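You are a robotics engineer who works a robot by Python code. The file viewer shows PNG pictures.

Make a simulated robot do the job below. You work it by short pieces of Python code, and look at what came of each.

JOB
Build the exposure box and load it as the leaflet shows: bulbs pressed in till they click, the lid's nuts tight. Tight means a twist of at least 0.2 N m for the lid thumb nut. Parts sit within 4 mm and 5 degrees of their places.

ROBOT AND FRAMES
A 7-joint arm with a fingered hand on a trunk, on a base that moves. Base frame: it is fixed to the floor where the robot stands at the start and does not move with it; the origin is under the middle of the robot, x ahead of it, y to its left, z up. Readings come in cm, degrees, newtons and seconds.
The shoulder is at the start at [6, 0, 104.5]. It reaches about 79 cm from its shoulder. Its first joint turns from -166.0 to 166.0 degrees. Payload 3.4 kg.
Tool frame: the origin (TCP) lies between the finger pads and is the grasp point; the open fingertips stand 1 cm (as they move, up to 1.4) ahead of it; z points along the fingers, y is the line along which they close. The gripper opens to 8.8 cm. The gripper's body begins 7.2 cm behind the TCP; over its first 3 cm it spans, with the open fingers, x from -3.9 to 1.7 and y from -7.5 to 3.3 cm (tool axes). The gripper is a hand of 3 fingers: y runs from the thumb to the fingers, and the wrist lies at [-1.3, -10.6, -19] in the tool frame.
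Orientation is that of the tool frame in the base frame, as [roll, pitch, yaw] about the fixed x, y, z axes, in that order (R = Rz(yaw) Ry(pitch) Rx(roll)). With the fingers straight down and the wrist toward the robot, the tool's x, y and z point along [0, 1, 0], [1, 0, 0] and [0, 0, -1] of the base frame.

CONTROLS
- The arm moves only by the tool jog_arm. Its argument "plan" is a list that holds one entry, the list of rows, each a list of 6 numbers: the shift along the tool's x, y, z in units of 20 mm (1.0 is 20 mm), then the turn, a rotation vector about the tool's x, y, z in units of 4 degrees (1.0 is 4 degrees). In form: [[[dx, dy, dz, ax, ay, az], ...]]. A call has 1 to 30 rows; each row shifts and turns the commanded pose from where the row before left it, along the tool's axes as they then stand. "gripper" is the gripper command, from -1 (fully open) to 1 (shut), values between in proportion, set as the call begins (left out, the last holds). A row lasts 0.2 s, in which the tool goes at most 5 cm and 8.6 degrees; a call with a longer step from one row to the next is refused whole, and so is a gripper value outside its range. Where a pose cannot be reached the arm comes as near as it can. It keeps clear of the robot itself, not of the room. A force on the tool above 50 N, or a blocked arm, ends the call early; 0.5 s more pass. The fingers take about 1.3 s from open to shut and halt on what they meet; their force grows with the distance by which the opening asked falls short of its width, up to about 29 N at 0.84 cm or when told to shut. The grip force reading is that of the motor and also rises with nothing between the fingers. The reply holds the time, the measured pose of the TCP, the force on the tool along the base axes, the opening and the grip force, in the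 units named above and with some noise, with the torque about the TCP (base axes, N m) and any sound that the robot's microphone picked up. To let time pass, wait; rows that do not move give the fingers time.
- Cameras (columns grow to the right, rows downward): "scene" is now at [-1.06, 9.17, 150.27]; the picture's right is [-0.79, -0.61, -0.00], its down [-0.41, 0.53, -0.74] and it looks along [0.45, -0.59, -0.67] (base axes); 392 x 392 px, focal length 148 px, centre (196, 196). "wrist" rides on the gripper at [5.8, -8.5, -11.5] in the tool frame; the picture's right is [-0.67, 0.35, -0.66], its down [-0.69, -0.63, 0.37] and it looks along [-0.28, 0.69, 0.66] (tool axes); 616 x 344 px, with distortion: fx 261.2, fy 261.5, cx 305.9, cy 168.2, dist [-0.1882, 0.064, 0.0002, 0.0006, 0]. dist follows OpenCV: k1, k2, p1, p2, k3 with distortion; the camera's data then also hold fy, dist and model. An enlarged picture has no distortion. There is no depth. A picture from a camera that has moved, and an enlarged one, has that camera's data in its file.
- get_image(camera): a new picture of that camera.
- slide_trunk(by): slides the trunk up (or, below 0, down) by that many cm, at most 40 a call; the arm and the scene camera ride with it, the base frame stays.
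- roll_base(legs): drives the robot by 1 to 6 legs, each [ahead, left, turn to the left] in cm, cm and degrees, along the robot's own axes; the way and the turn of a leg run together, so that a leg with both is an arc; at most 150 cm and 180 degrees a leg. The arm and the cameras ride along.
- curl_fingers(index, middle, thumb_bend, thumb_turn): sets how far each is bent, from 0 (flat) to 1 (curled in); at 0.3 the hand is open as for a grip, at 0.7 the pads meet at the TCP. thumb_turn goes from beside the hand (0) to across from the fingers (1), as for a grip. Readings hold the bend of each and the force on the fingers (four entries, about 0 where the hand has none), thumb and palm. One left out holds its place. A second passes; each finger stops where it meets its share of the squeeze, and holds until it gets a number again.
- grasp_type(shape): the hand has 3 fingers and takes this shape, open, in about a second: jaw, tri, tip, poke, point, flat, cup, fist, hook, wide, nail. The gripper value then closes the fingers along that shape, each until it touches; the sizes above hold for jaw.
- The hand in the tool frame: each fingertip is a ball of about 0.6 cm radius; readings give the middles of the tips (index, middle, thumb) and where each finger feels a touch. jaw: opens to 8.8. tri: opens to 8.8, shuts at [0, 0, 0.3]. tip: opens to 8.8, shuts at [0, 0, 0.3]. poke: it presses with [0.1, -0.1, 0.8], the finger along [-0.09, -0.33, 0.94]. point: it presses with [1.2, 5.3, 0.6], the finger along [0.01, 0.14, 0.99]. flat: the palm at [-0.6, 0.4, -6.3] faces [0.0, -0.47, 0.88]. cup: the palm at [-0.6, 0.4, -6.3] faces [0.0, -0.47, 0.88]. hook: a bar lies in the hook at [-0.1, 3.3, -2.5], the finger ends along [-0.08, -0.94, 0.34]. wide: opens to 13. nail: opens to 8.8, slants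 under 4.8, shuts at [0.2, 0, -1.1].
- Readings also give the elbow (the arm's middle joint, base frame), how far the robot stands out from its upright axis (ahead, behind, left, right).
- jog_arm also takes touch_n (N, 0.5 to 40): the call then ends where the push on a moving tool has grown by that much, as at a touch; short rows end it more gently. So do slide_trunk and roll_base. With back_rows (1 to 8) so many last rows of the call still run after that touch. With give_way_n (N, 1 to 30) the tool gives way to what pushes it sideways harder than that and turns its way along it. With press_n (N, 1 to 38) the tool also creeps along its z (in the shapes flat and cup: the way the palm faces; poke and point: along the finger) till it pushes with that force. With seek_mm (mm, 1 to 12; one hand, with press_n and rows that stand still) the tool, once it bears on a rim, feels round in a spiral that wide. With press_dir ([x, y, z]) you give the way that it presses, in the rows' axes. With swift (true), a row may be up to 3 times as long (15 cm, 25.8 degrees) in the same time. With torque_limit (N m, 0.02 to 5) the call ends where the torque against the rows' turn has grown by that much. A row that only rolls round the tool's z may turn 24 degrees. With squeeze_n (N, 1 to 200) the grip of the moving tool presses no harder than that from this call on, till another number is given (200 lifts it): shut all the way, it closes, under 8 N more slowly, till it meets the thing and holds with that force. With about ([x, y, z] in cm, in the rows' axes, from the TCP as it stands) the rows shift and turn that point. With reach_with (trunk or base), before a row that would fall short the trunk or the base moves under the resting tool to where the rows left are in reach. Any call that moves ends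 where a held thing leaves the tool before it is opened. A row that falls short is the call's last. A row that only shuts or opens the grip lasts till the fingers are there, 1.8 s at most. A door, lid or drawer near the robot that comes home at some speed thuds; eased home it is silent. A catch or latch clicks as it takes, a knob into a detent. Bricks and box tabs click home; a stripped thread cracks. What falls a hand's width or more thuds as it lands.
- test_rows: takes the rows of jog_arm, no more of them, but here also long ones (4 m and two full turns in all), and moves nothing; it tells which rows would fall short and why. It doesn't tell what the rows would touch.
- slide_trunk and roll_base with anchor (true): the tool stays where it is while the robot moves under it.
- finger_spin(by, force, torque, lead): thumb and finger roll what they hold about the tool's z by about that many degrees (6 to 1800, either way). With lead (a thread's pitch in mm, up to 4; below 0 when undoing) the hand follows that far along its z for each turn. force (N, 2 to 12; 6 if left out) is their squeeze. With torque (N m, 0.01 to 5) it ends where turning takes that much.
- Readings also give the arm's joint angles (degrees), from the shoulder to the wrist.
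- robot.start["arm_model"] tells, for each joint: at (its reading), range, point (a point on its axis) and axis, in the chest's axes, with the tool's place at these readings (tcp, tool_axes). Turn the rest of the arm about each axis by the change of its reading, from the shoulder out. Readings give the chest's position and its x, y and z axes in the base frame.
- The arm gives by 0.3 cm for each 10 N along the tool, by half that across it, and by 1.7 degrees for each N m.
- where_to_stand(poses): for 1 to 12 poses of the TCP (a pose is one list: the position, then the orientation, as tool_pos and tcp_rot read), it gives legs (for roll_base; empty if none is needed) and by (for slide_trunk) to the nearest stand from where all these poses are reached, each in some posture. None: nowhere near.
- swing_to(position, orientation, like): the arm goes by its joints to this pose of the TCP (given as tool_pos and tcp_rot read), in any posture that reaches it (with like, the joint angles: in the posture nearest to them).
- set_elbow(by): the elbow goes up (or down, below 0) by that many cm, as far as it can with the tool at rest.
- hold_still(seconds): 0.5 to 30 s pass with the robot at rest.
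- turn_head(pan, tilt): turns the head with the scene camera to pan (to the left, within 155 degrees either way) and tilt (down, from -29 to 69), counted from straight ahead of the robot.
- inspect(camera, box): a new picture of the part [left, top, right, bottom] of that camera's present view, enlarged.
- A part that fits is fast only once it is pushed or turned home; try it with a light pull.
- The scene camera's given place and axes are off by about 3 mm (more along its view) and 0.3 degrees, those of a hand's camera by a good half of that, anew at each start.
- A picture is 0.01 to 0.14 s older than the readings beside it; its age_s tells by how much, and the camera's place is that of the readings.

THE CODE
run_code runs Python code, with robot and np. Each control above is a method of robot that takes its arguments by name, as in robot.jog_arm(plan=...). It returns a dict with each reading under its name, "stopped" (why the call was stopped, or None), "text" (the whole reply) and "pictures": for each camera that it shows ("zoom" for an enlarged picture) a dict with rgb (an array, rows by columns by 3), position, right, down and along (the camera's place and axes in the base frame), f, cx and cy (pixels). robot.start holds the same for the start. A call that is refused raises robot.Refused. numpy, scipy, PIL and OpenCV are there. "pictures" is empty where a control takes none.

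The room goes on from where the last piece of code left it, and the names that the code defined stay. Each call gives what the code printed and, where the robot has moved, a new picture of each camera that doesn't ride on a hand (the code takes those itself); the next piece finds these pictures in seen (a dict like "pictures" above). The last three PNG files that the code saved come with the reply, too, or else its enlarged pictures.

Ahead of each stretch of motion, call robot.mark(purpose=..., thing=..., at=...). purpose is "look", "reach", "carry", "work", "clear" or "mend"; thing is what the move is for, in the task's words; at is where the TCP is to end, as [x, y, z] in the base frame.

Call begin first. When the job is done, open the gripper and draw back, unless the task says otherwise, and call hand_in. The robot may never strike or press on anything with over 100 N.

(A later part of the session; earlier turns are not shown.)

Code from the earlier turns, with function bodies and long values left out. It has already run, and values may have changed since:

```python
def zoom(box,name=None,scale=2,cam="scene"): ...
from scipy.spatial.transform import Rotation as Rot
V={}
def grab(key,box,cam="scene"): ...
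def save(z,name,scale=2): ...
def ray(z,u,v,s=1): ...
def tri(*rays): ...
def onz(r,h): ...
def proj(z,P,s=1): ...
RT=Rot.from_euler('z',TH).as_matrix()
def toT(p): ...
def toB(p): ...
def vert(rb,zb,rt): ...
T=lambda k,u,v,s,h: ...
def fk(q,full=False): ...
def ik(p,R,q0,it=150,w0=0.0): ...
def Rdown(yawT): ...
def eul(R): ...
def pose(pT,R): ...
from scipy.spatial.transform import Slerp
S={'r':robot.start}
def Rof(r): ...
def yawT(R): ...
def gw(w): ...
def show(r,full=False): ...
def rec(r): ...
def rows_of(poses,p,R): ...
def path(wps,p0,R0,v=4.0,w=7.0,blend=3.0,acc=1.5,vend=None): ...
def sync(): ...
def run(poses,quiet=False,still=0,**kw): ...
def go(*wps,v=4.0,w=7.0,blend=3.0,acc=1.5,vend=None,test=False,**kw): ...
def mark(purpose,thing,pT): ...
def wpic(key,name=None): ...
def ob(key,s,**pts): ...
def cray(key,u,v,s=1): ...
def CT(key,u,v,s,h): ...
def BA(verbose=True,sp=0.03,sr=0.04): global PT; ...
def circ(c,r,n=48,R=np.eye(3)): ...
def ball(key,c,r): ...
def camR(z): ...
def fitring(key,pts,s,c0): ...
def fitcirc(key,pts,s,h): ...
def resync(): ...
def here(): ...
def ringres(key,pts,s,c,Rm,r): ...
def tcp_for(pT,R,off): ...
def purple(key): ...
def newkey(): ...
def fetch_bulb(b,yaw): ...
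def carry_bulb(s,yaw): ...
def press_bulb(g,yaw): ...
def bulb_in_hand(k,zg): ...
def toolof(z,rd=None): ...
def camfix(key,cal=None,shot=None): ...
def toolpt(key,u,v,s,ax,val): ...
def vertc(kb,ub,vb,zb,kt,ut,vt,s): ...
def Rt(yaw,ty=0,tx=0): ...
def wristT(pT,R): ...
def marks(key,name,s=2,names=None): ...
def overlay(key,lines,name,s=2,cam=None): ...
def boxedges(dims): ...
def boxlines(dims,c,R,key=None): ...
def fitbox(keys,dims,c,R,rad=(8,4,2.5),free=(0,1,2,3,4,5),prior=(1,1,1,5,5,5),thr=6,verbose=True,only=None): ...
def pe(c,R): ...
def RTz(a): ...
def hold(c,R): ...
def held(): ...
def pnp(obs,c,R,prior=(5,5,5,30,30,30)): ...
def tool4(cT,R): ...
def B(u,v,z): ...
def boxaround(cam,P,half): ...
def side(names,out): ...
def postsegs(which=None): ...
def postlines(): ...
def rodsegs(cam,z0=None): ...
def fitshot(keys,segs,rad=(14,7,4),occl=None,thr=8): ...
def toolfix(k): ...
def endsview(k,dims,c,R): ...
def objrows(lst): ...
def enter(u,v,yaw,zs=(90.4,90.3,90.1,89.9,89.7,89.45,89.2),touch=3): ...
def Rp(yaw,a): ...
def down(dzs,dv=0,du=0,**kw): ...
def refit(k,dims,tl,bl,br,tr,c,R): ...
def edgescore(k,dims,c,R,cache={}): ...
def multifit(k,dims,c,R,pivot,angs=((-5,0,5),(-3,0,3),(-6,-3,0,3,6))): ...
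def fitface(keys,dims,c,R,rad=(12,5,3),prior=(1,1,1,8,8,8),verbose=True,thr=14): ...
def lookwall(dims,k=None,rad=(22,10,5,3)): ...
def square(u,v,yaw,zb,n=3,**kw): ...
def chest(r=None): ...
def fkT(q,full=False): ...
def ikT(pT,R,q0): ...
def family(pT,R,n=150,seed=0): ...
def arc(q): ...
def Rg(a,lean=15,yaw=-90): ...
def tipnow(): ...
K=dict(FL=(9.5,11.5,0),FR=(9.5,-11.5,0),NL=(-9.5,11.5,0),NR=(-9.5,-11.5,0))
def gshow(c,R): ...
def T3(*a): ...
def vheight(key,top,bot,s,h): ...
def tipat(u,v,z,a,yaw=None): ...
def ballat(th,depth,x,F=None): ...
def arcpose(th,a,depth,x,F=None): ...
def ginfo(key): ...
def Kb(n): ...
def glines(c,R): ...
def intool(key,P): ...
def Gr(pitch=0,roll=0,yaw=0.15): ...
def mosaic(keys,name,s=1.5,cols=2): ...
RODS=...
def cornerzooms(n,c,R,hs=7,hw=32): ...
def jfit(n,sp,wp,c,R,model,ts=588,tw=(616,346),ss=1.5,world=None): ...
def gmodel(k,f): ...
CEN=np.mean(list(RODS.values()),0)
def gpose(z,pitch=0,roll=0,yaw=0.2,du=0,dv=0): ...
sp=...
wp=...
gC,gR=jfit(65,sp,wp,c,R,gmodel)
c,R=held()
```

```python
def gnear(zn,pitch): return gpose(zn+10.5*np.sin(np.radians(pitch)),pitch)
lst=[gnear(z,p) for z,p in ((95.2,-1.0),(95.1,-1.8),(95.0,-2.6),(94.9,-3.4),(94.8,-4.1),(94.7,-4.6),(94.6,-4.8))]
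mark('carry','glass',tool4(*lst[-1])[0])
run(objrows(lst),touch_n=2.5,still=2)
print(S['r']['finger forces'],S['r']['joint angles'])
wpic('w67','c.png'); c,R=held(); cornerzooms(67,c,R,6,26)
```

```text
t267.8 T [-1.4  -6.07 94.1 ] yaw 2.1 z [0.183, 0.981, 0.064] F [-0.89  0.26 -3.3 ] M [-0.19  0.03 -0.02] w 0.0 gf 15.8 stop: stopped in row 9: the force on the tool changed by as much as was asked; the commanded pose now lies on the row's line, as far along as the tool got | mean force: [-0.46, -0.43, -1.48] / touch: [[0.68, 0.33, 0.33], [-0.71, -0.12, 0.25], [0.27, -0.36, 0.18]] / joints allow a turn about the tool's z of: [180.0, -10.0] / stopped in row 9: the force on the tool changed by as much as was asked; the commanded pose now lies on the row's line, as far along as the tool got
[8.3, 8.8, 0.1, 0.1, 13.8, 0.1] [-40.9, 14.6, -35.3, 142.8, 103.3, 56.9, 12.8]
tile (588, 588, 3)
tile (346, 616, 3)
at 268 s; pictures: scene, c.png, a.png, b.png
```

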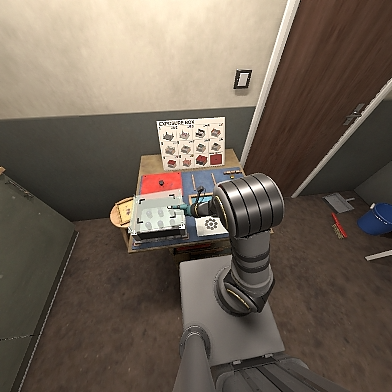

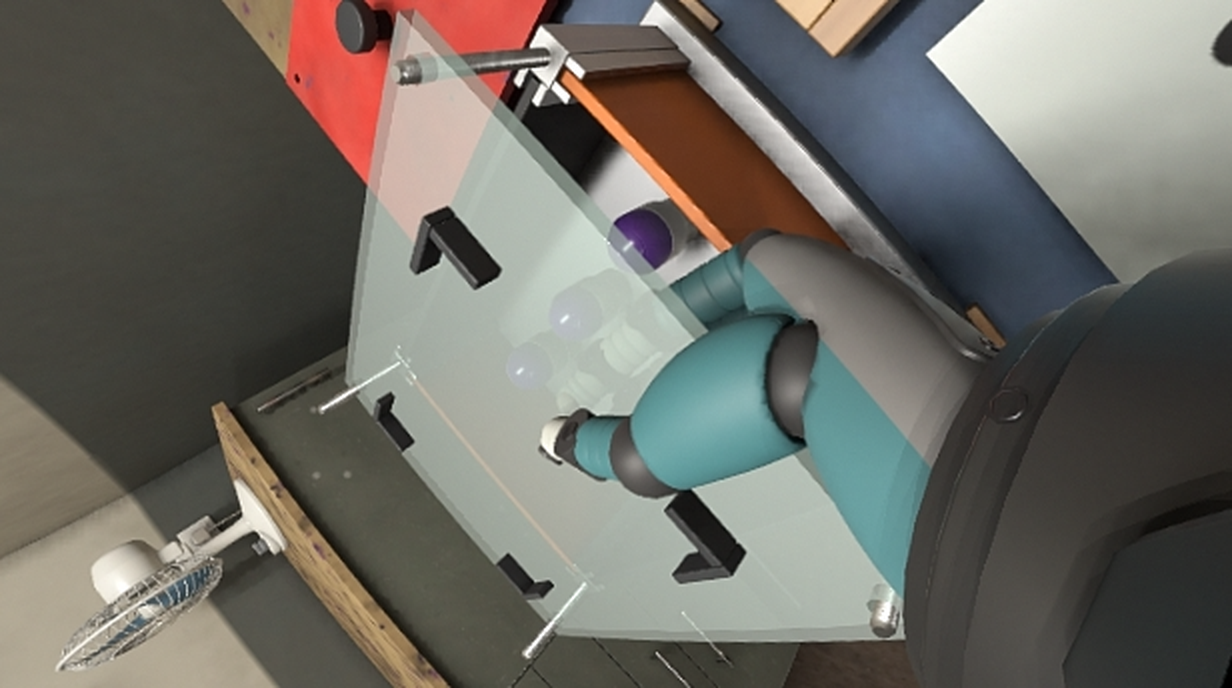

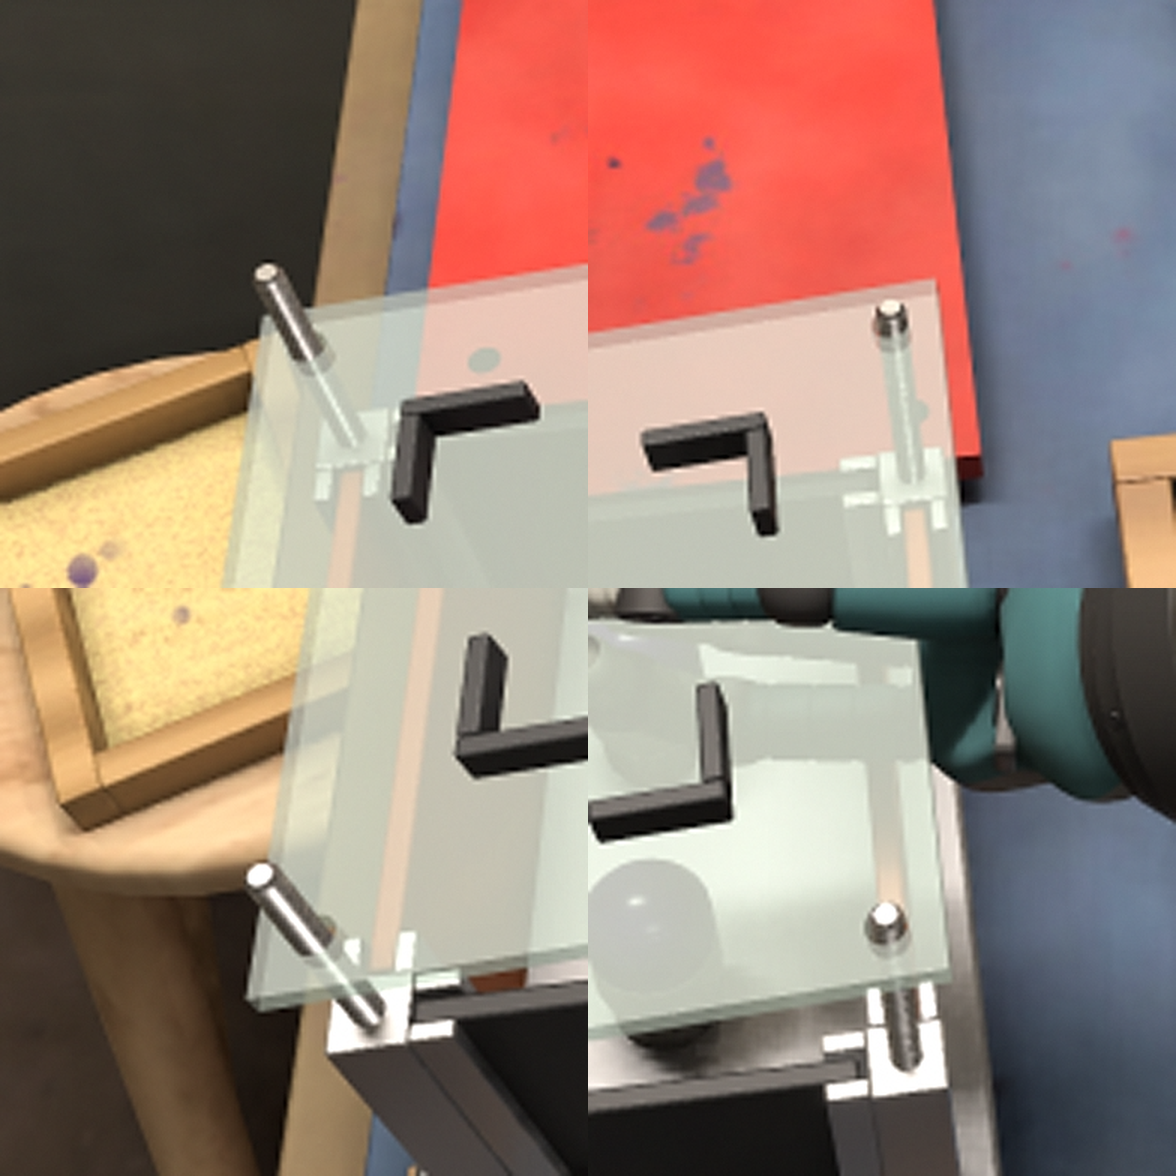

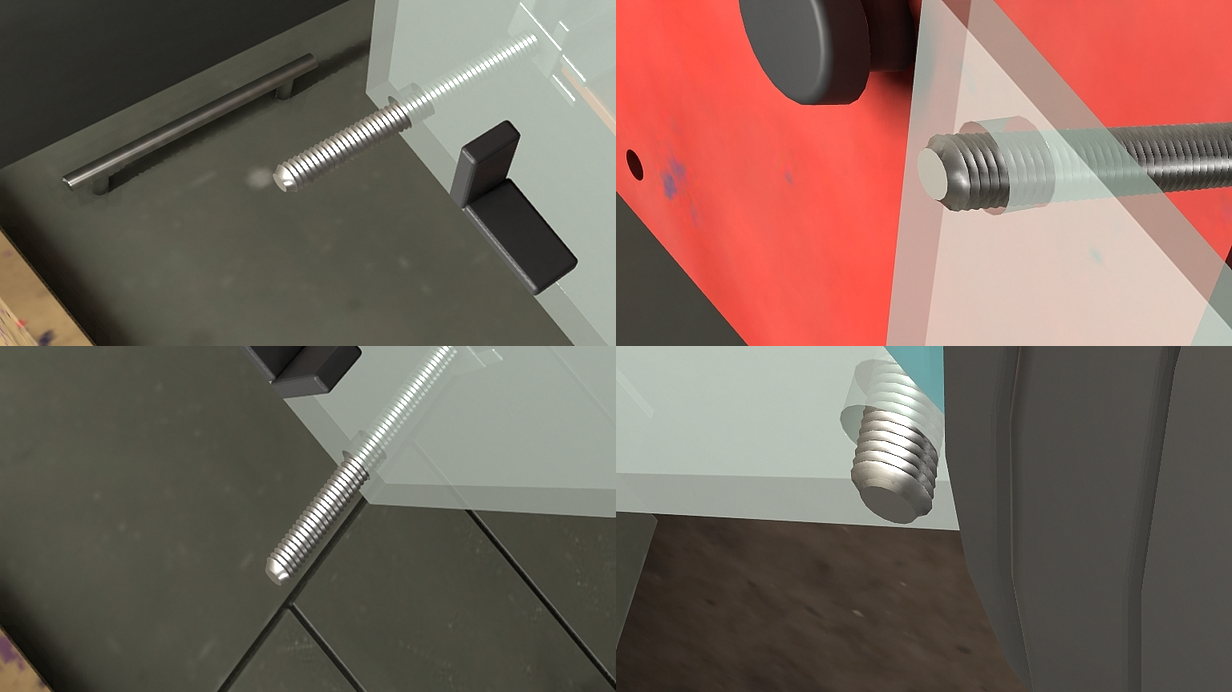

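```python
resync()
FM=[((-1.1,2.6,-6.3),.9),((-0.9,3.15,-2.6),.75),((-0.9,1.85,-0.4),.66),((-0.9,0.4,0.3),.6)]
FI=[((0.9,2.3,-6.4),.9),((0.6,3.1,-2.3),.75),((0.5,2.1,-0.3),.66),((0.48,0.8,0.35),.6)]
def wallclear(pT,R):
    best=(9,None)
    for nm,Fg in (('m',FM),('i',FI)):
        for j in range(3):
            for t in np.linspace(0,1,9):
                P=pT+RT.T@R@((1-t)*np.array(Fg[j][0])+t*np.array(Fg[j+1][0])); r=(1-t)*Fg[j][1]+t*Fg[j+1][1]
                d=np.hypot(max(abs(P[1]+11.03)-0.23,0),max(P[2]-89.72,0))-r
                if d<best[0]: best=(round(d,2),nm+str(j),round(t,2))
    return best
print(wallclear(here(),S['R']))
TIP=np.array([-0.9,0.4,0.3]); R00=S['R'].copy(); t0=toT(S['p']+S['R']@TIP); print(t0)
def wd(v,z,da,du=0.0):
    R=RT@Rot.from_euler('x',-da,degrees=True).as_matrix()@RT.T@R00
    return tcp_for((t0[0]+du,v,z),R,TIP),R
for v,z,da in [(t0[1],t0[2],0),(-6.3,t0[2],3),(-7.1,t0[2]-.05,7),(-8,t0[2]-.25,12),(-8.9,t0[2]-.6,18),(-9.7,t0[2]-1.05,24),(-10.5,t0[2]-1.6,30),(-11.2,t0[2]-2.2,35),(-11.7,90.6,38),(-11.95,89.9,40),(-12.0,89.3,41)]:
    p,R=wd(v,z,da); 
    tops=[(toT(toB(p)+R@np.array(a))[1:]+[0,r]).round(2).tolist() for a,r in FI]
    print(round(v,2),round(z,2),da,wallclear(p,R),tops)
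```

```text
(np.float64(0.21), 'm0', np.float64(0.25))
[-2.06 -5.58 93.44]
-5.58 93.44 0 (np.float64(0.21), 'm0', np.float64(0.25)) [[-12.48, 92.58], [-8.39, 91.84], [-6.42, 92.81], [-5.79, 94.03]]
-6.3 93.44 3 (np.float64(0.42), 'm0', np.float64(0.62)) [[-13.29, 92.94], [-9.24, 91.99], [-7.21, 92.86], [-6.52, 94.04]]
-7.1 93.39 7 (np.float64(0.53), 'm0', np.float64(0.88)) [[-14.17, 93.38], [-10.18, 92.15], [-8.1, 92.87], [-7.31, 94.01]]
-8 93.19 12 (np.float64(0.54), 'm0', np.float64(1.0)) [[-15.12, 93.8], [-11.24, 92.23], [-9.09, 92.76], [-8.21, 93.83]]
-8.9 92.84 18 (np.float64(0.85), 'm1', np.float64(0.25)) [[-16.01, 94.2], [-12.3, 92.22], [-10.1, 92.53], [-9.11, 93.5]]
-9.7 92.39 24 (np.float64(0.87), 'm1', np.float64(0.75)) [[-16.72, 94.49], [-13.23, 92.14], [-11.0, 92.21], [-9.9, 93.07]]
-10.5 91.84 30 (np.float64(0.67), 'm2', np.float64(0.0)) [[-17.36, 94.67], [-14.11, 91.96], [-11.88, 91.8], [-10.69, 92.54]]
-11.2 91.24 35 (np.float64(0.66), 'm2', np.float64(0.5)) [[-17.86, 94.66], [-14.85, 91.68], [-12.63, 91.33], [-11.38, 91.96]]
-11.7 90.6 38 (np.float64(0.38), 'm2', np.float64(1.0)) [[-18.22, 94.36], [-15.37, 91.23], [-13.16, 90.76], [-11.87, 91.33]]
-11.95 89.9 40 (np.float64(0.11), 'm2', np.float64(1.0)) [[-18.37, 93.89], [-15.62, 90.66], [-13.43, 90.12], [-12.12, 90.63]]
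-12.0 89.3 41 (np.float64(0.14), 'm2', np.float64(1.0)) [[-18.36, 93.4], [-15.67, 90.12], [-13.48, 89.54], [-12.17, 90.04]]
at 268 s; pictures: none, as the robot has not moved
```

```python
mark('carry','glass',wd(-11.1,91.4,35,0.5)[0])
rec(robot.curl_fingers(index=0.685,middle=0.715,thumb_bend=0.42)); show(S['r']); print(S['r']['fingertips'],S['r']['finger forces'])
ps=[wd(v,z,da,du) for v,z,da,du in [(-5.8,93.46,1.2,.05),(-6.3,93.46,3.3,.15),(-7.1,93.42,7,.35),(-8,93.22,12,.5),(-8.9,92.84,18,.55)]]
run([(toB(p),R) for p,R in ps],still=1)
print(S['r']['finger forces'],tipnow())
wpic('w68','a.png'); z=grab('s68_box',[126,166,202,242]); save(z,'c.png',3)
```

```text
t269.3 T [-1.31 -5.94 93.92] yaw 0.5 z [0.188, 0.98, 0.057] F [ 0.01  0.22 -1.8 ] M [-0.5   0.17 -0.07] w 2.97 gf 10.0 stop: None | mean force: [-0.35, 0.2, -0.11] / touch: [[0.52, 0.36, 0.27], [-0.98, 3.47, -5.24], -]
[[0.59, 0.83, 0.28], [-0.89, 0.46, 0.1], [-0.26, -3.61, 0.16]] [5.3, 14.6, 0.0, 0.1, 0.0, 0.0]
t271.2 T [-0.74 -9.15 93.6 ] yaw -45.4 z [0.184, 0.954, -0.237] F [-0.36 -0.17  0.  ] M [-0.01  0.02  0.05] w 3.12 gf 0.0 stop: None | joints allow a turn about the tool's z of: [170.0, -10.0]
[0.0, 0.0, 0.0, 0.0, 0.0, 0.0] [array([ 0.04, -9.17, 92.98]), array([-1.47, -9.22, 93.3 ]), array([-2.15, -7.85, 96.79])]
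at 271 s; pictures: scene, a.png, c.png
```

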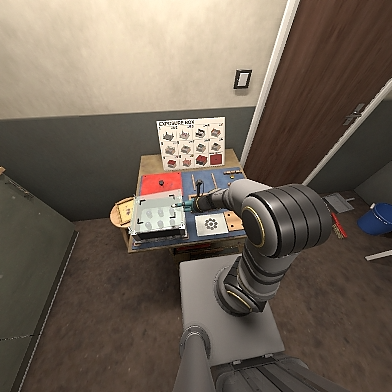

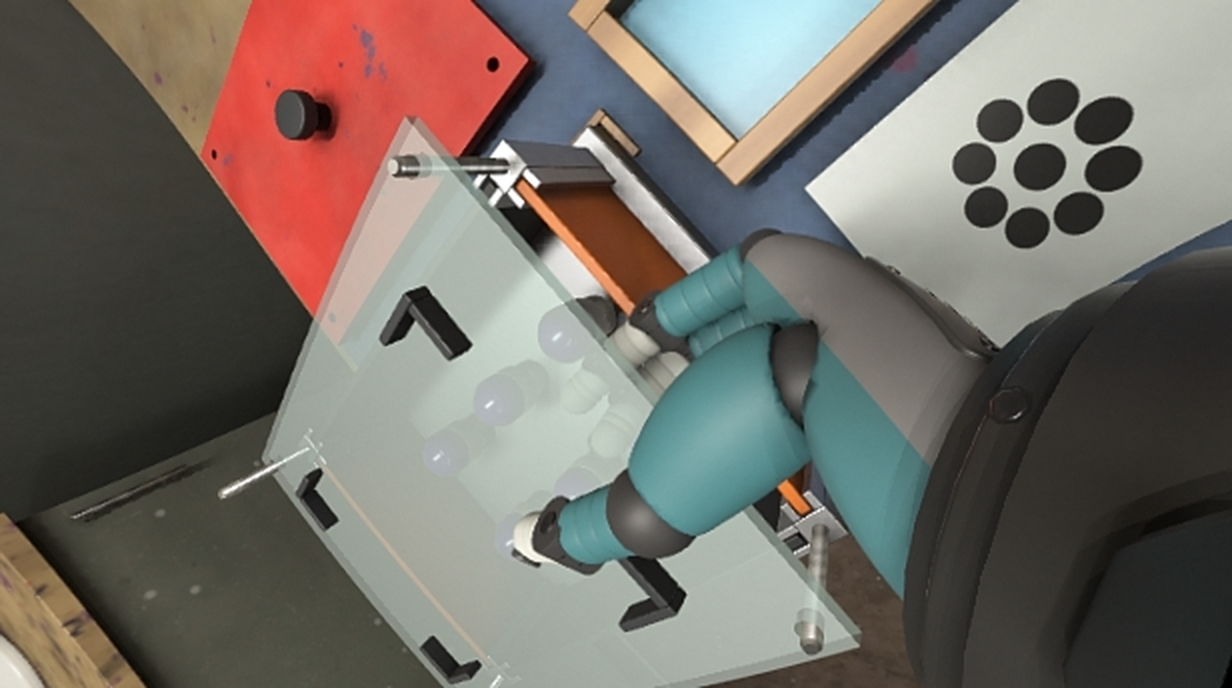

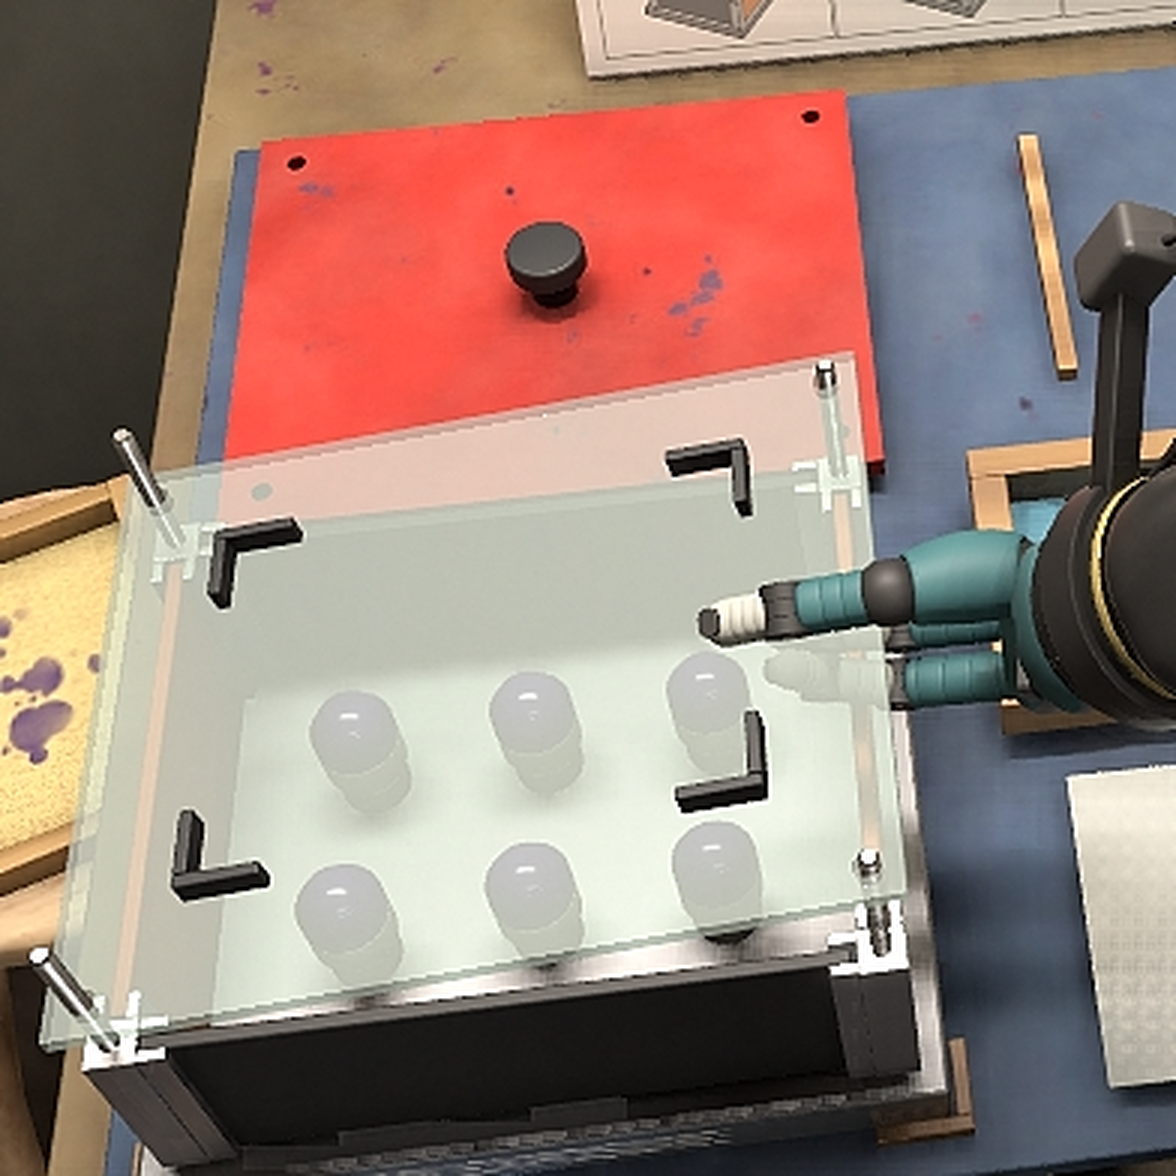

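```python
print(S['r']['text'])
c,R=held(); c0,R0=gnear(94.7,-6.8); c0=toB(c0)
c,R=pnp([('w68',410,116,2,K['FR']),('w68',862,631,2,K['NR']),('w68',856,647,2,K['NR']),('w68',261,458,2,K['FL']),('s68_box',854,351,3,K['FR']),('s68_box',905,889,3,K['NR']),('s68_box',40,1040,3,K['NL']),('s68_box',134,473,3,K['FL'])][0:1]+[('w68',857,646,2,K['NR']),('w68',261,458,2,K['FL']),('s68_box',854,351,3,K['FR']),('s68_box',905,889,3,K['NR']),('s68_box',40,1040,3,K['NL']),('s68_box',134,473,3,K['FL'])],c0,R0)
gshow(c,R); gC,gR=c,R; ginfo('w68')
print(toT(S['p']),toT(toolof(V['w68'])[0]))
z=grab('w68_f',[240,130,400,300],'wrist'); save(z,'b.png',2)
```

```text
time: 271.2
tool_pos: [52.25, -15.18, 93.6]
tcp_rot: [-104.5, -18.5, -30.6]
contact_force: [-0.4, 0.0, 0.0]
ft_torque: [0.0, 0.02, 0.05]
grip_width: 3.12
gripper_force: 0.0
shape: fingers
bend: [0.69, 0.73, 0.47, 1.0]
finger forces: [0.0, 0.0, 0.0, 0.0, 0.0, 0.0]
fingertips: [[0.54, 0.79, 0.27], [-0.78, 0.09, -0.13], [-0.45, -3.69, 0.22]]
joint angles: [-44.1, 3.2, -37.7, 141.1, 78.1, 36.1, 30.5]
elbow: [19.24, -18.02, 130.33]
joints allow a turn about the tool's z of: [170.0, -10.0]
trunk travel left (down, up): [-51.9, 7.1]
robot x, y, heading: [9.34, -15.25, -24.4]
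stands out: [41.2, 26.8, 27.7, 28.1]
chest position: [9.03, -15.47, 104.58]
chest axes: [[0.9123, -0.4095, 0.0005], [0.4095, 0.9123, -0.0006], [-0.0002, 0.0008, 1.0]]
head pan, tilt: [-8.0, 52.0]
pnp res 1.29
c [-0.45 -0.44 93.42] rot [-6.56  0.84 -0.16] {'FL': [8.09, 9.97, 92.09], 'FR': [8.05, -10.91, 94.49], 'NL': [-8.95, 10.03, 92.34], 'NR': [-8.99, -10.85, 94.74]}
far edge [array([-9.94, 10.96, 91.74]), array([-0.44, 10.93, 91.6 ]), array([ 9.06, 10.89, 91.47])]
tips in glass frame [array([ 0.5 , -8.64, -1.44]), array([-1.02, -8.72, -1.15]), array([-1.75, -7.76,  2.46])]
euler zxy [-0.11 -6.56  0.84]
[-0.83 -9.16 93.57] [-0.77 -9.16 93.58]
at 271 s; pictures: b.png
```

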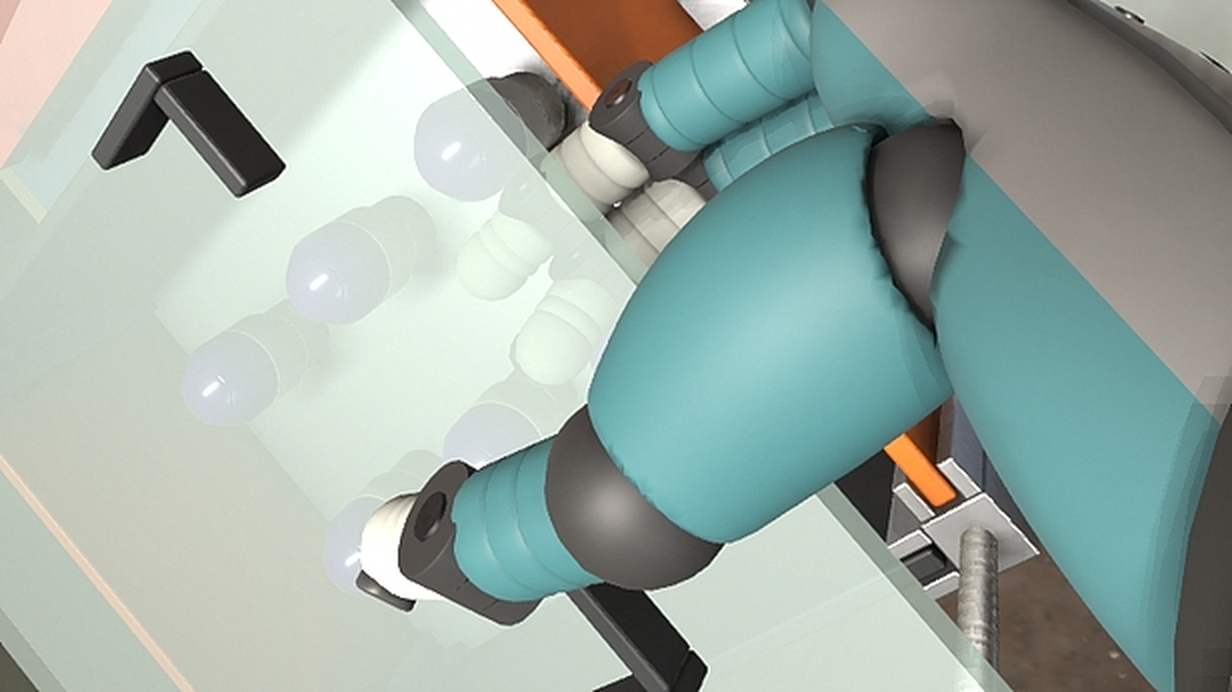

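```python
rec(robot.curl_fingers(index=0.705,thumb_bend=0.575)); show(S['r']); print(S['r']['fingertips'],S['r']['finger forces'])
TIP=np.array(S['r']['fingertips'][1]); ti=np.array(S['r']['fingertips'][0])
FM=[((-1.1,2.7,-6.3),.95),((-0.9,3.1,-2.6),.75),((-0.85,TIP[1]+1.5,TIP[2]-0.55),.66),(tuple(TIP),.62)]
FI=[((0.9,2.3,-6.4),.9),((0.6,3.0,-2.3),.75),((0.5,ti[1]+1.3,ti[2]-0.65),.66),(tuple(ti),.62)]
t1=toT(S['p']+S['R']@TIP); print(t1,wallclear(here(),S['R']))
PL=[(-9.3,93.15,19),(-9.5,92.9,20.5),(-9.8,92.65,22),(-10.15,92.35,24),(-10.5,92.05,26),(-10.9,91.7,28),(-11.3,91.3,30)]
for v,z,da in PL: print(v,z,wallclear(*wd(v,z,da,t1[0]-t0[0])))
run([(toB(p),R) for p,R in [wd(v,z,da,t1[0]-t0[0]) for v,z,da in PL[:4]]],touch_n=10,still=2)
print(S['r']['finger forces'],tipnow())
wpic('w69','a.png'); z=grab('s69_box',[126,166,202,242]); save(z,'c.png',3)
```

```text
t272.0 T [-0.75 -9.14 93.6 ] yaw -45.5 z [0.182, 0.954, -0.239] F [ 0.45  1.19 -0.6 ] M [-0.01  0.02 -0.01] w 1.34 gf 0.1 stop: None | mean force: [0.1, 0.12, -0.08]
[[0.49, 0.63, 0.31], [-0.78, 0.09, -0.13], [-0.19, -2.13, 0.26]] [0.0, 0.1, 0.1, 0.0, 0.1, 0.0]
[-1.56 -9.23 93.27] (np.float64(0.97), 'm1', np.float64(0.25))
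-9.3 93.15 (np.float64(0.95), 'm1', np.float64(0.25))
-9.5 92.9 (np.float64(0.87), 'm1', np.float64(0.38))
-9.8 92.65 (np.float64(0.82), 'm1', np.float64(0.62))
-10.15 92.35 (np.float64(0.73), 'm1', np.float64(0.75))
-10.5 92.05 (np.float64(0.6), 'm1', np.float64(1.0))
-10.9 91.7 (np.float64(0.5), 'i2', np.float64(0.0))
-11.3 91.3 (np.float64(0.46), 'i2', np.float64(0.38))
t273.4 T [ -0.76 -10.06  92.43] yaw -53.2 z [0.184, 0.923, -0.337] F [-0.64  0.7  -0.3 ] M [ 0.01  0.   -0.02] w 1.34 gf 1.0 stop: None | mean force: [-0.3, -0.03, -0.89] / touch: [-, [-0.59, -0.32, -0.28], -] / joints allow a turn about the tool's z of: [170.0, 0.0]
[0.0, 0.5, 0.0, 0.1, 0.1, 0.1] [array([ -0.06, -10.05,  91.93]), array([ -1.52, -10.12,  92.1 ]), array([-1.49, -9.01, 94.16])]
at 273 s; pictures: scene, a.png, c.png
```

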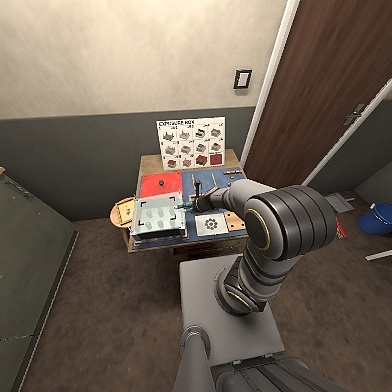

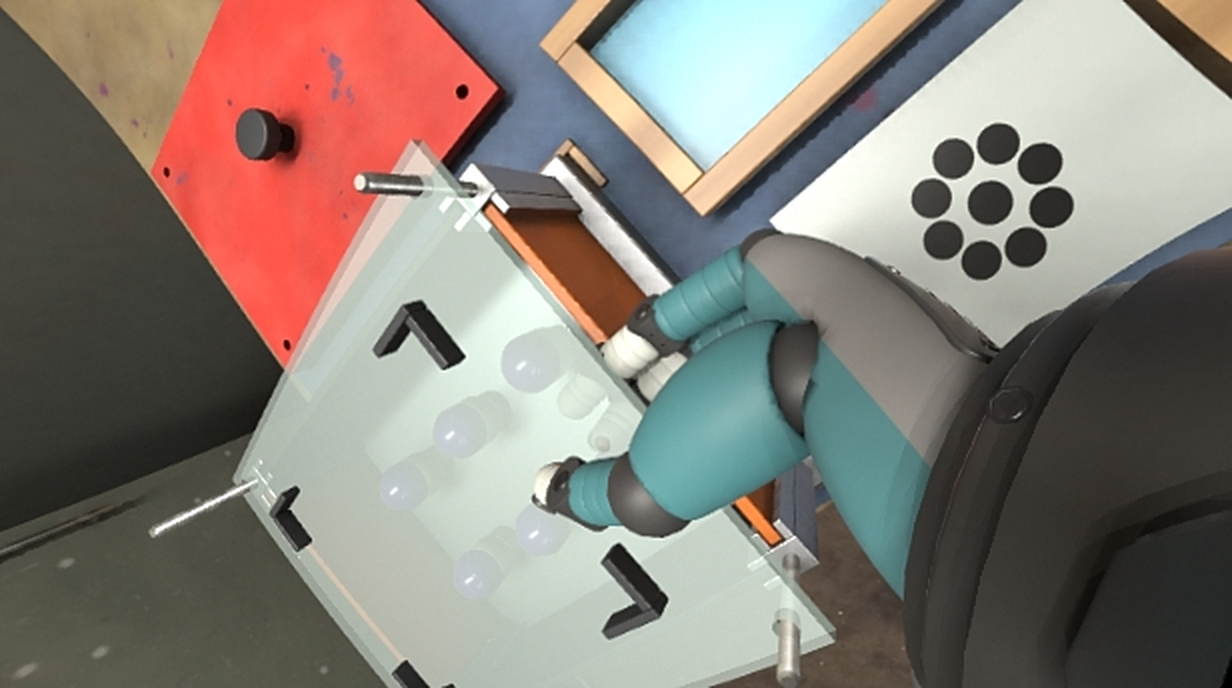

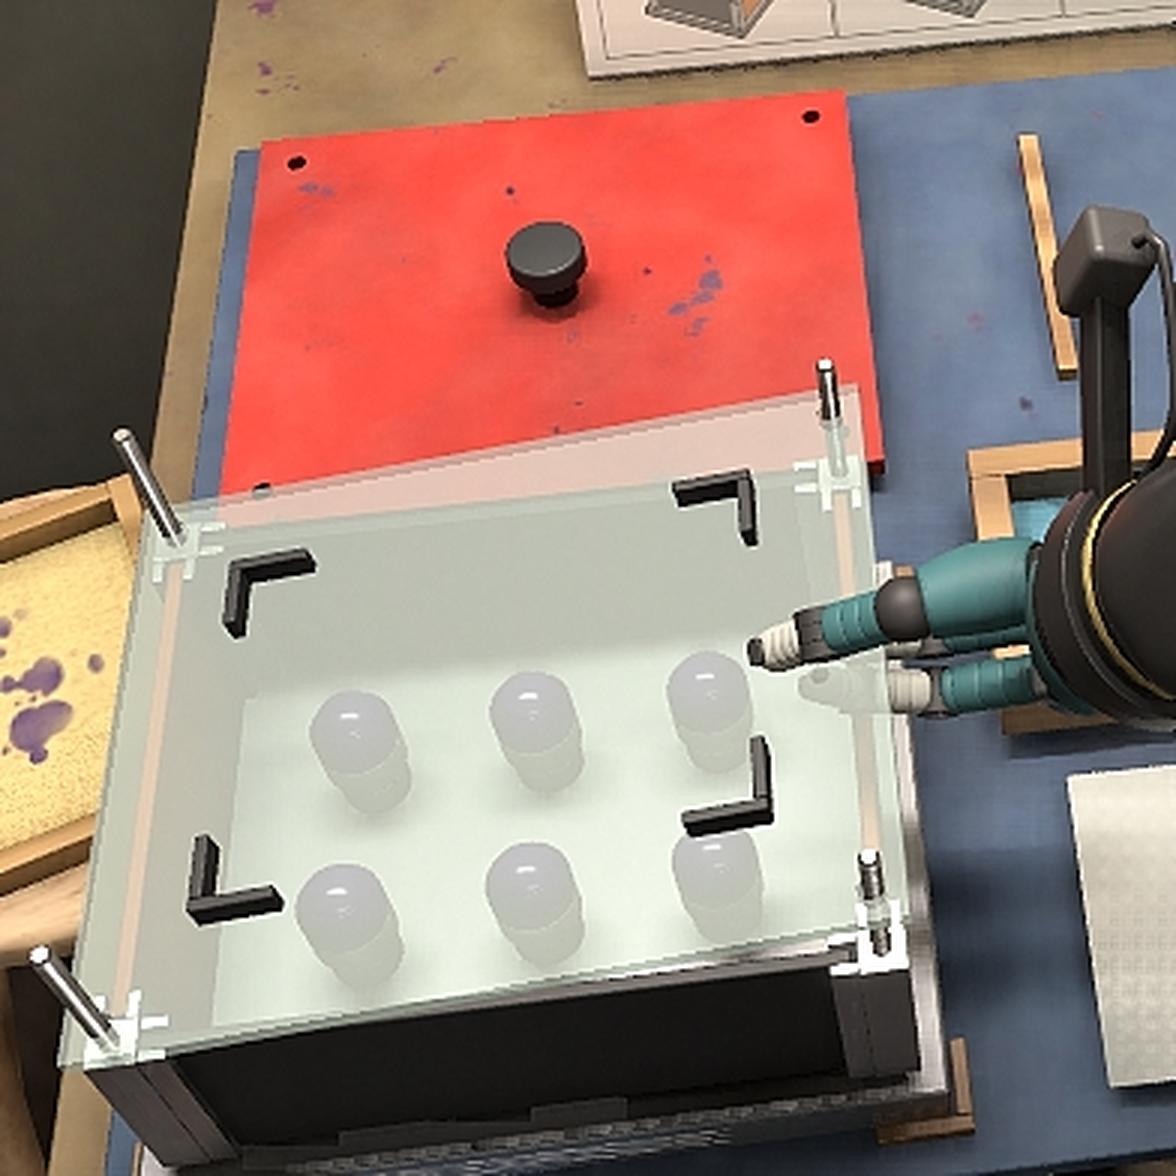

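```python
resync(); TIP=np.array(S['r']['fingertips'][1]); t1=toT(S['p']+S['R']@TIP); print(t1,wallclear(here(),S['R']))
PL=[(-10.45,92.05,25),(-10.9,91.75,26.5),(-11.35,91.35,28),(-11.75,90.85,29),(-12.0,90.35,30),(-12.1,89.9,30),(-12.12,89.55,30),(-12.14,89.3,30),(-12.15,89.15,30)]
for v,z,da in PL: print(v,z,wallclear(*wd(v,z,da,t1[0]-t0[0])))
mark('carry','glass',wd(*PL[-1],t1[0]-t0[0])[0])
run([(toB(p),R) for p,R in [wd(v,z,da,t1[0]-t0[0]) for v,z,da in PL]],touch_n=6,still=2)
print(S['r']['finger forces'],tipnow())
wpic('w70','a.png'); z=grab('s70_box',[126,166,202,242]); save(z,'c.png',3)
```

```text
[ -1.53 -10.08  92.14] (np.float64(0.55), 'm1', np.float64(0.75))
-10.45 92.05 (np.float64(0.62), 'i2', np.float64(0.0))
-10.9 91.75 (np.float64(0.56), 'i2', np.float64(0.0))
-11.35 91.35 (np.float64(0.55), 'i2', np.float64(0.38))
-11.75 90.85 (np.float64(0.41), 'i2', np.float64(0.88))
-12.0 90.35 (np.float64(0.2), 'i2', np.float64(1.0))
-12.1 89.9 (np.float64(0.17), 'i2', np.float64(1.0))
-12.12 89.55 (np.float64(0.19), 'i2', np.float64(1.0))
-12.14 89.3 (np.float64(0.21), 'i2', np.float64(1.0))
-12.15 89.15 (np.float64(0.22), 'i2', np.float64(1.0))
t276.6 T [ -0.65 -11.99  89.64] yaw -59.4 z [0.18, 0.882, -0.436] F [0.6  0.38 0.4 ] M [-0.02  0.01  0.  ] w 1.37 gf 0.0 stop: None | mean force: [0.25, 0.01, 0.02] / joints allow a turn about the tool's z of: [170.0, 0.0]
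[0.1, 0.0, 0.1, 0.0, 0.3, 0.0] [array([  0.04, -12.03,  89.14]), array([ -1.43, -12.22,  89.34]), array([ -1.3 , -10.72,  91.33])]
at 277 s; pictures: scene, a.png, c.png
```

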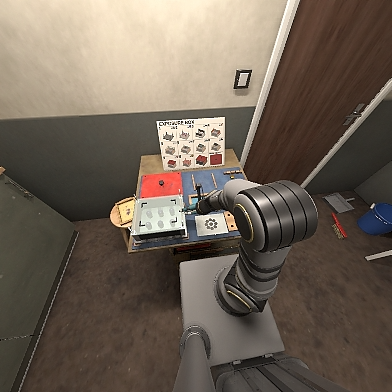

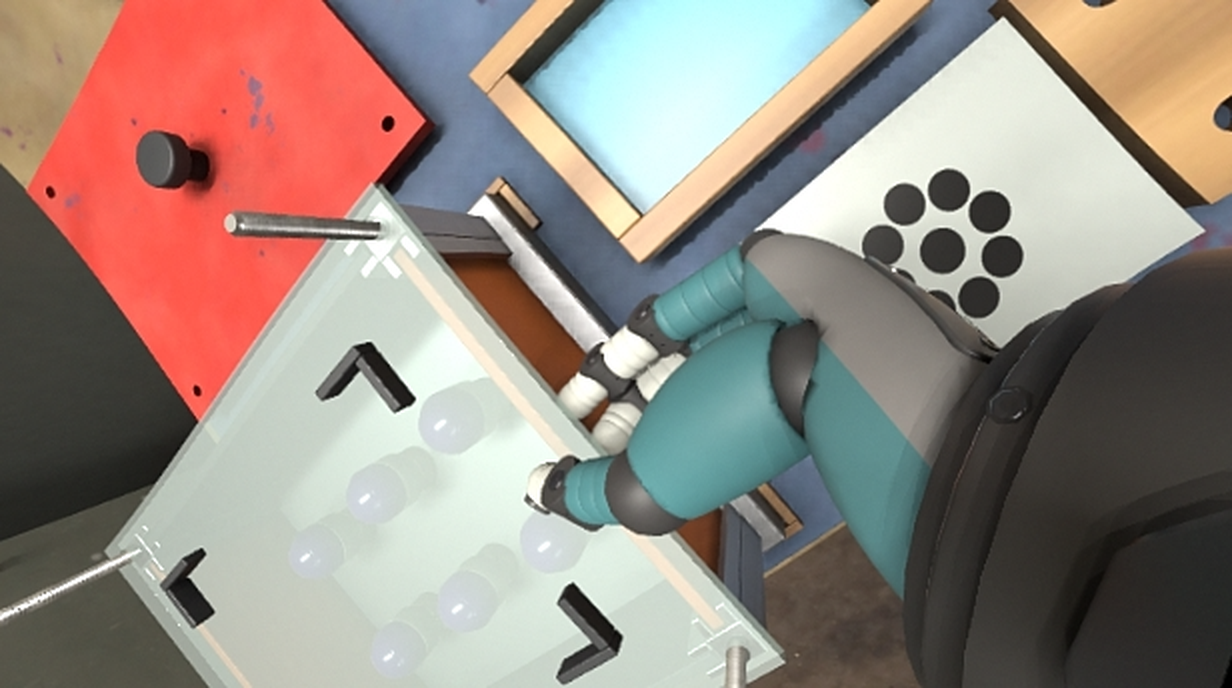

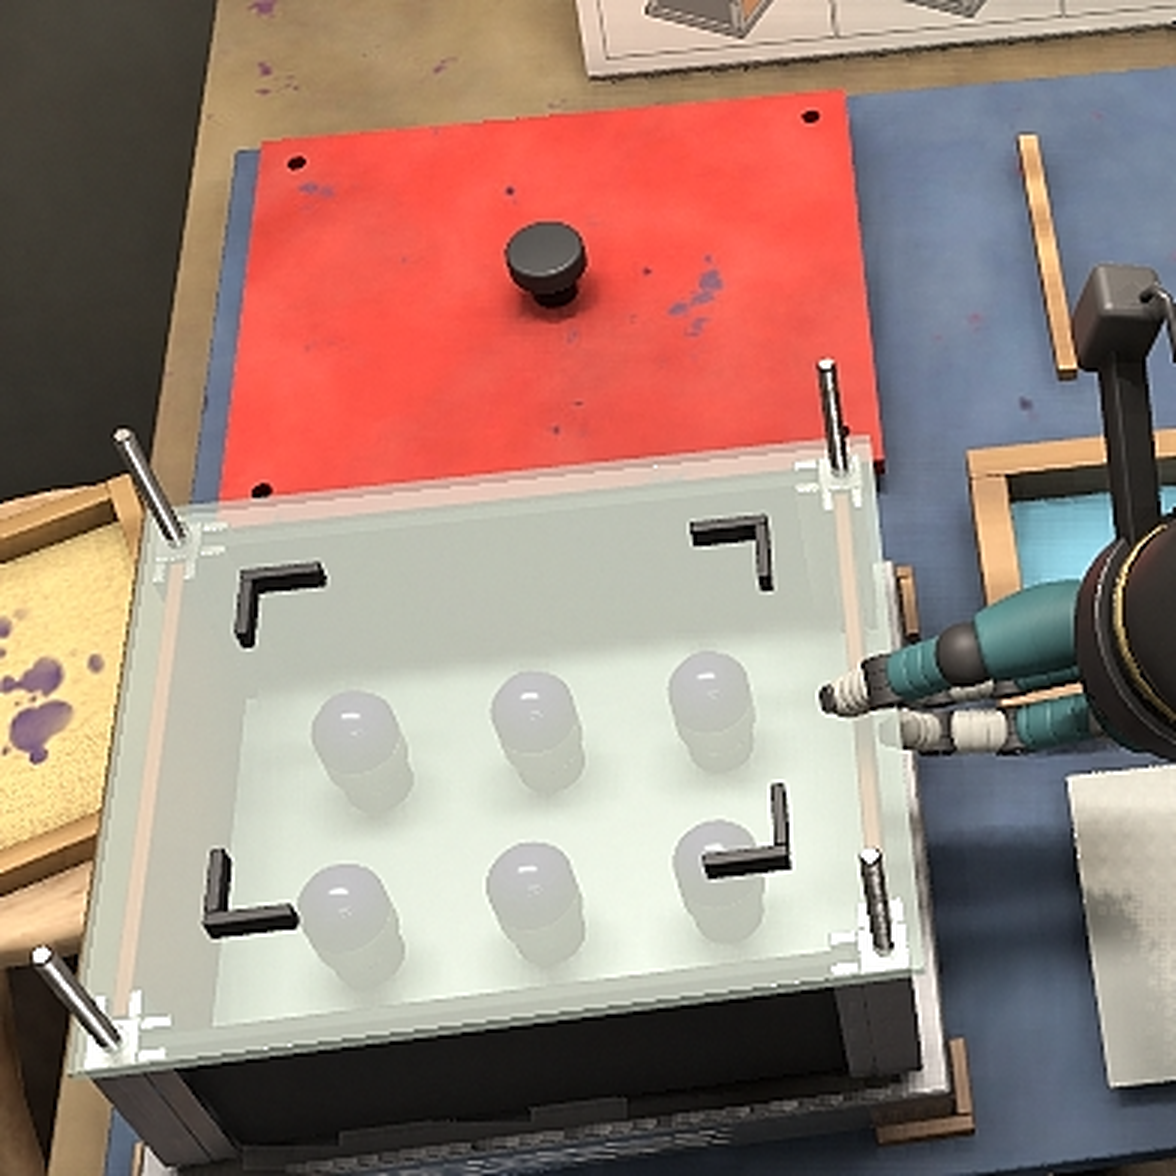

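```python
def chain(seq,q=None):
    q=np.array(S['r']['joint angles'],float) if q is None else q; p0,R0=here(),S['R']
    for p1,R1 in seq:
        R1=Rdown(R1) if np.isscalar(R1) else R1; p1=np.array(p1,float); sl=Slerp([0,1],Rot.from_matrix([R0,R1]))
        for t in np.linspace(0,1,11)[1:]: q,e=ikT(p0+(p1-p0)*t,sl(t).as_matrix(),q)
        print(p1.round(1),q.round(0),'e %.2f'%e,'wrist',wristT(p1,R1).round(1),'elbow',fkT(q,True)[2][3].round(0)); p0,R0=p1,R1
chain([((-1,-16,90),S['R']),((-4,-24,90),-130),((-5.14,-24.9,84),-180),((-5.14,-24.9,81),-180),((-5.14,-24.9,97),-180),((-0.6,-0.5,97),-180),((-0.6,-0.5,90),-180),((3,-23,83),-180),((7.7,-41.5,82),-180)])
print('thumb IP',toolpt('w48',540,578,2,0,0.1),'tip',toolpt('w48',515,615,2,0,-0.56),'MP',toolpt('w48',650,515,2,0,0.0))
print('thumb IP',toolpt('w55',543,548,2,0,0.1),'tip',toolpt('w55',518,583,2,0,-0.58))
z=grab('s70_film',[190,208,234,240]); save(z,'a.png',3)
z=grab('w70_film',[470,0,616,130],'wrist'); save(z,'b.png',2)
```

```text
[ -1. -16.  90.] [-39.   4. -41. 143.  65.  31.  30.] e 0.00 wrist [ -8.7 -27.7 106.7] elbow [-29. -26. 130.]
[ -4. -24.  90.] [-47.  24. -32. 112.  -8.  78. 148.] e 0.00 wrist [  1.8 -15.  109. ] elbow [-23. -19. 127.]
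[ -5.1 -24.9  84. ] [-34.  38. -35. 107.  20.  80. 168.] e 0.00 wrist [  5.5 -23.6 103. ] elbow [-18. -18. 123.]
[ -5.1 -24.9  81. ] [-33.  43. -33. 107.  22.  76. 167.] e 0.00 wrist [  5.5 -23.6 100. ] elbow [-16. -18. 122.]
[ -5.1 -24.9  97. ] [-45.  23. -47. 103.  14.  99. 172.] e 0.01 wrist [  5.5 -23.6 116. ] elbow [-23. -20. 128.]
[-0.6 -0.5 97. ] [-63.  64. -71.  56.  64. 115. 172.] e 9.41 wrist [ 10.    0.8 116. ] elbow [-20.  -7. 115.]
[-0.6 -0.5 90. ] [-66.  73. -74.  63.  71. 115. 172.] e 6.14 wrist [ 10.    0.8 109. ] elbow [-21.  -6. 111.]
[  3. -23.  83.] [-49.  78. -73.  82.  58. 108. 150.] e 0.00 wrist [ 13.6 -21.7 102. ] elbow [-15. -10. 109.]
[  7.7 -41.5  82. ] [-15.  86. -74.  55.  54. 109. 140.] e 0.00 wrist [ 18.3 -40.2 101. ] elbow [ -8. -24. 106.]
thumb IP [ 0.1  -5.19 -1.55] tip [-0.56 -5.74 -0.05] MP [ 0.   -3.89 -4.24]
thumb IP [ 0.1  -4.4  -1.06] tip [-0.58 -4.86  0.59]
at 277 s; pictures: a.png, b.png
```

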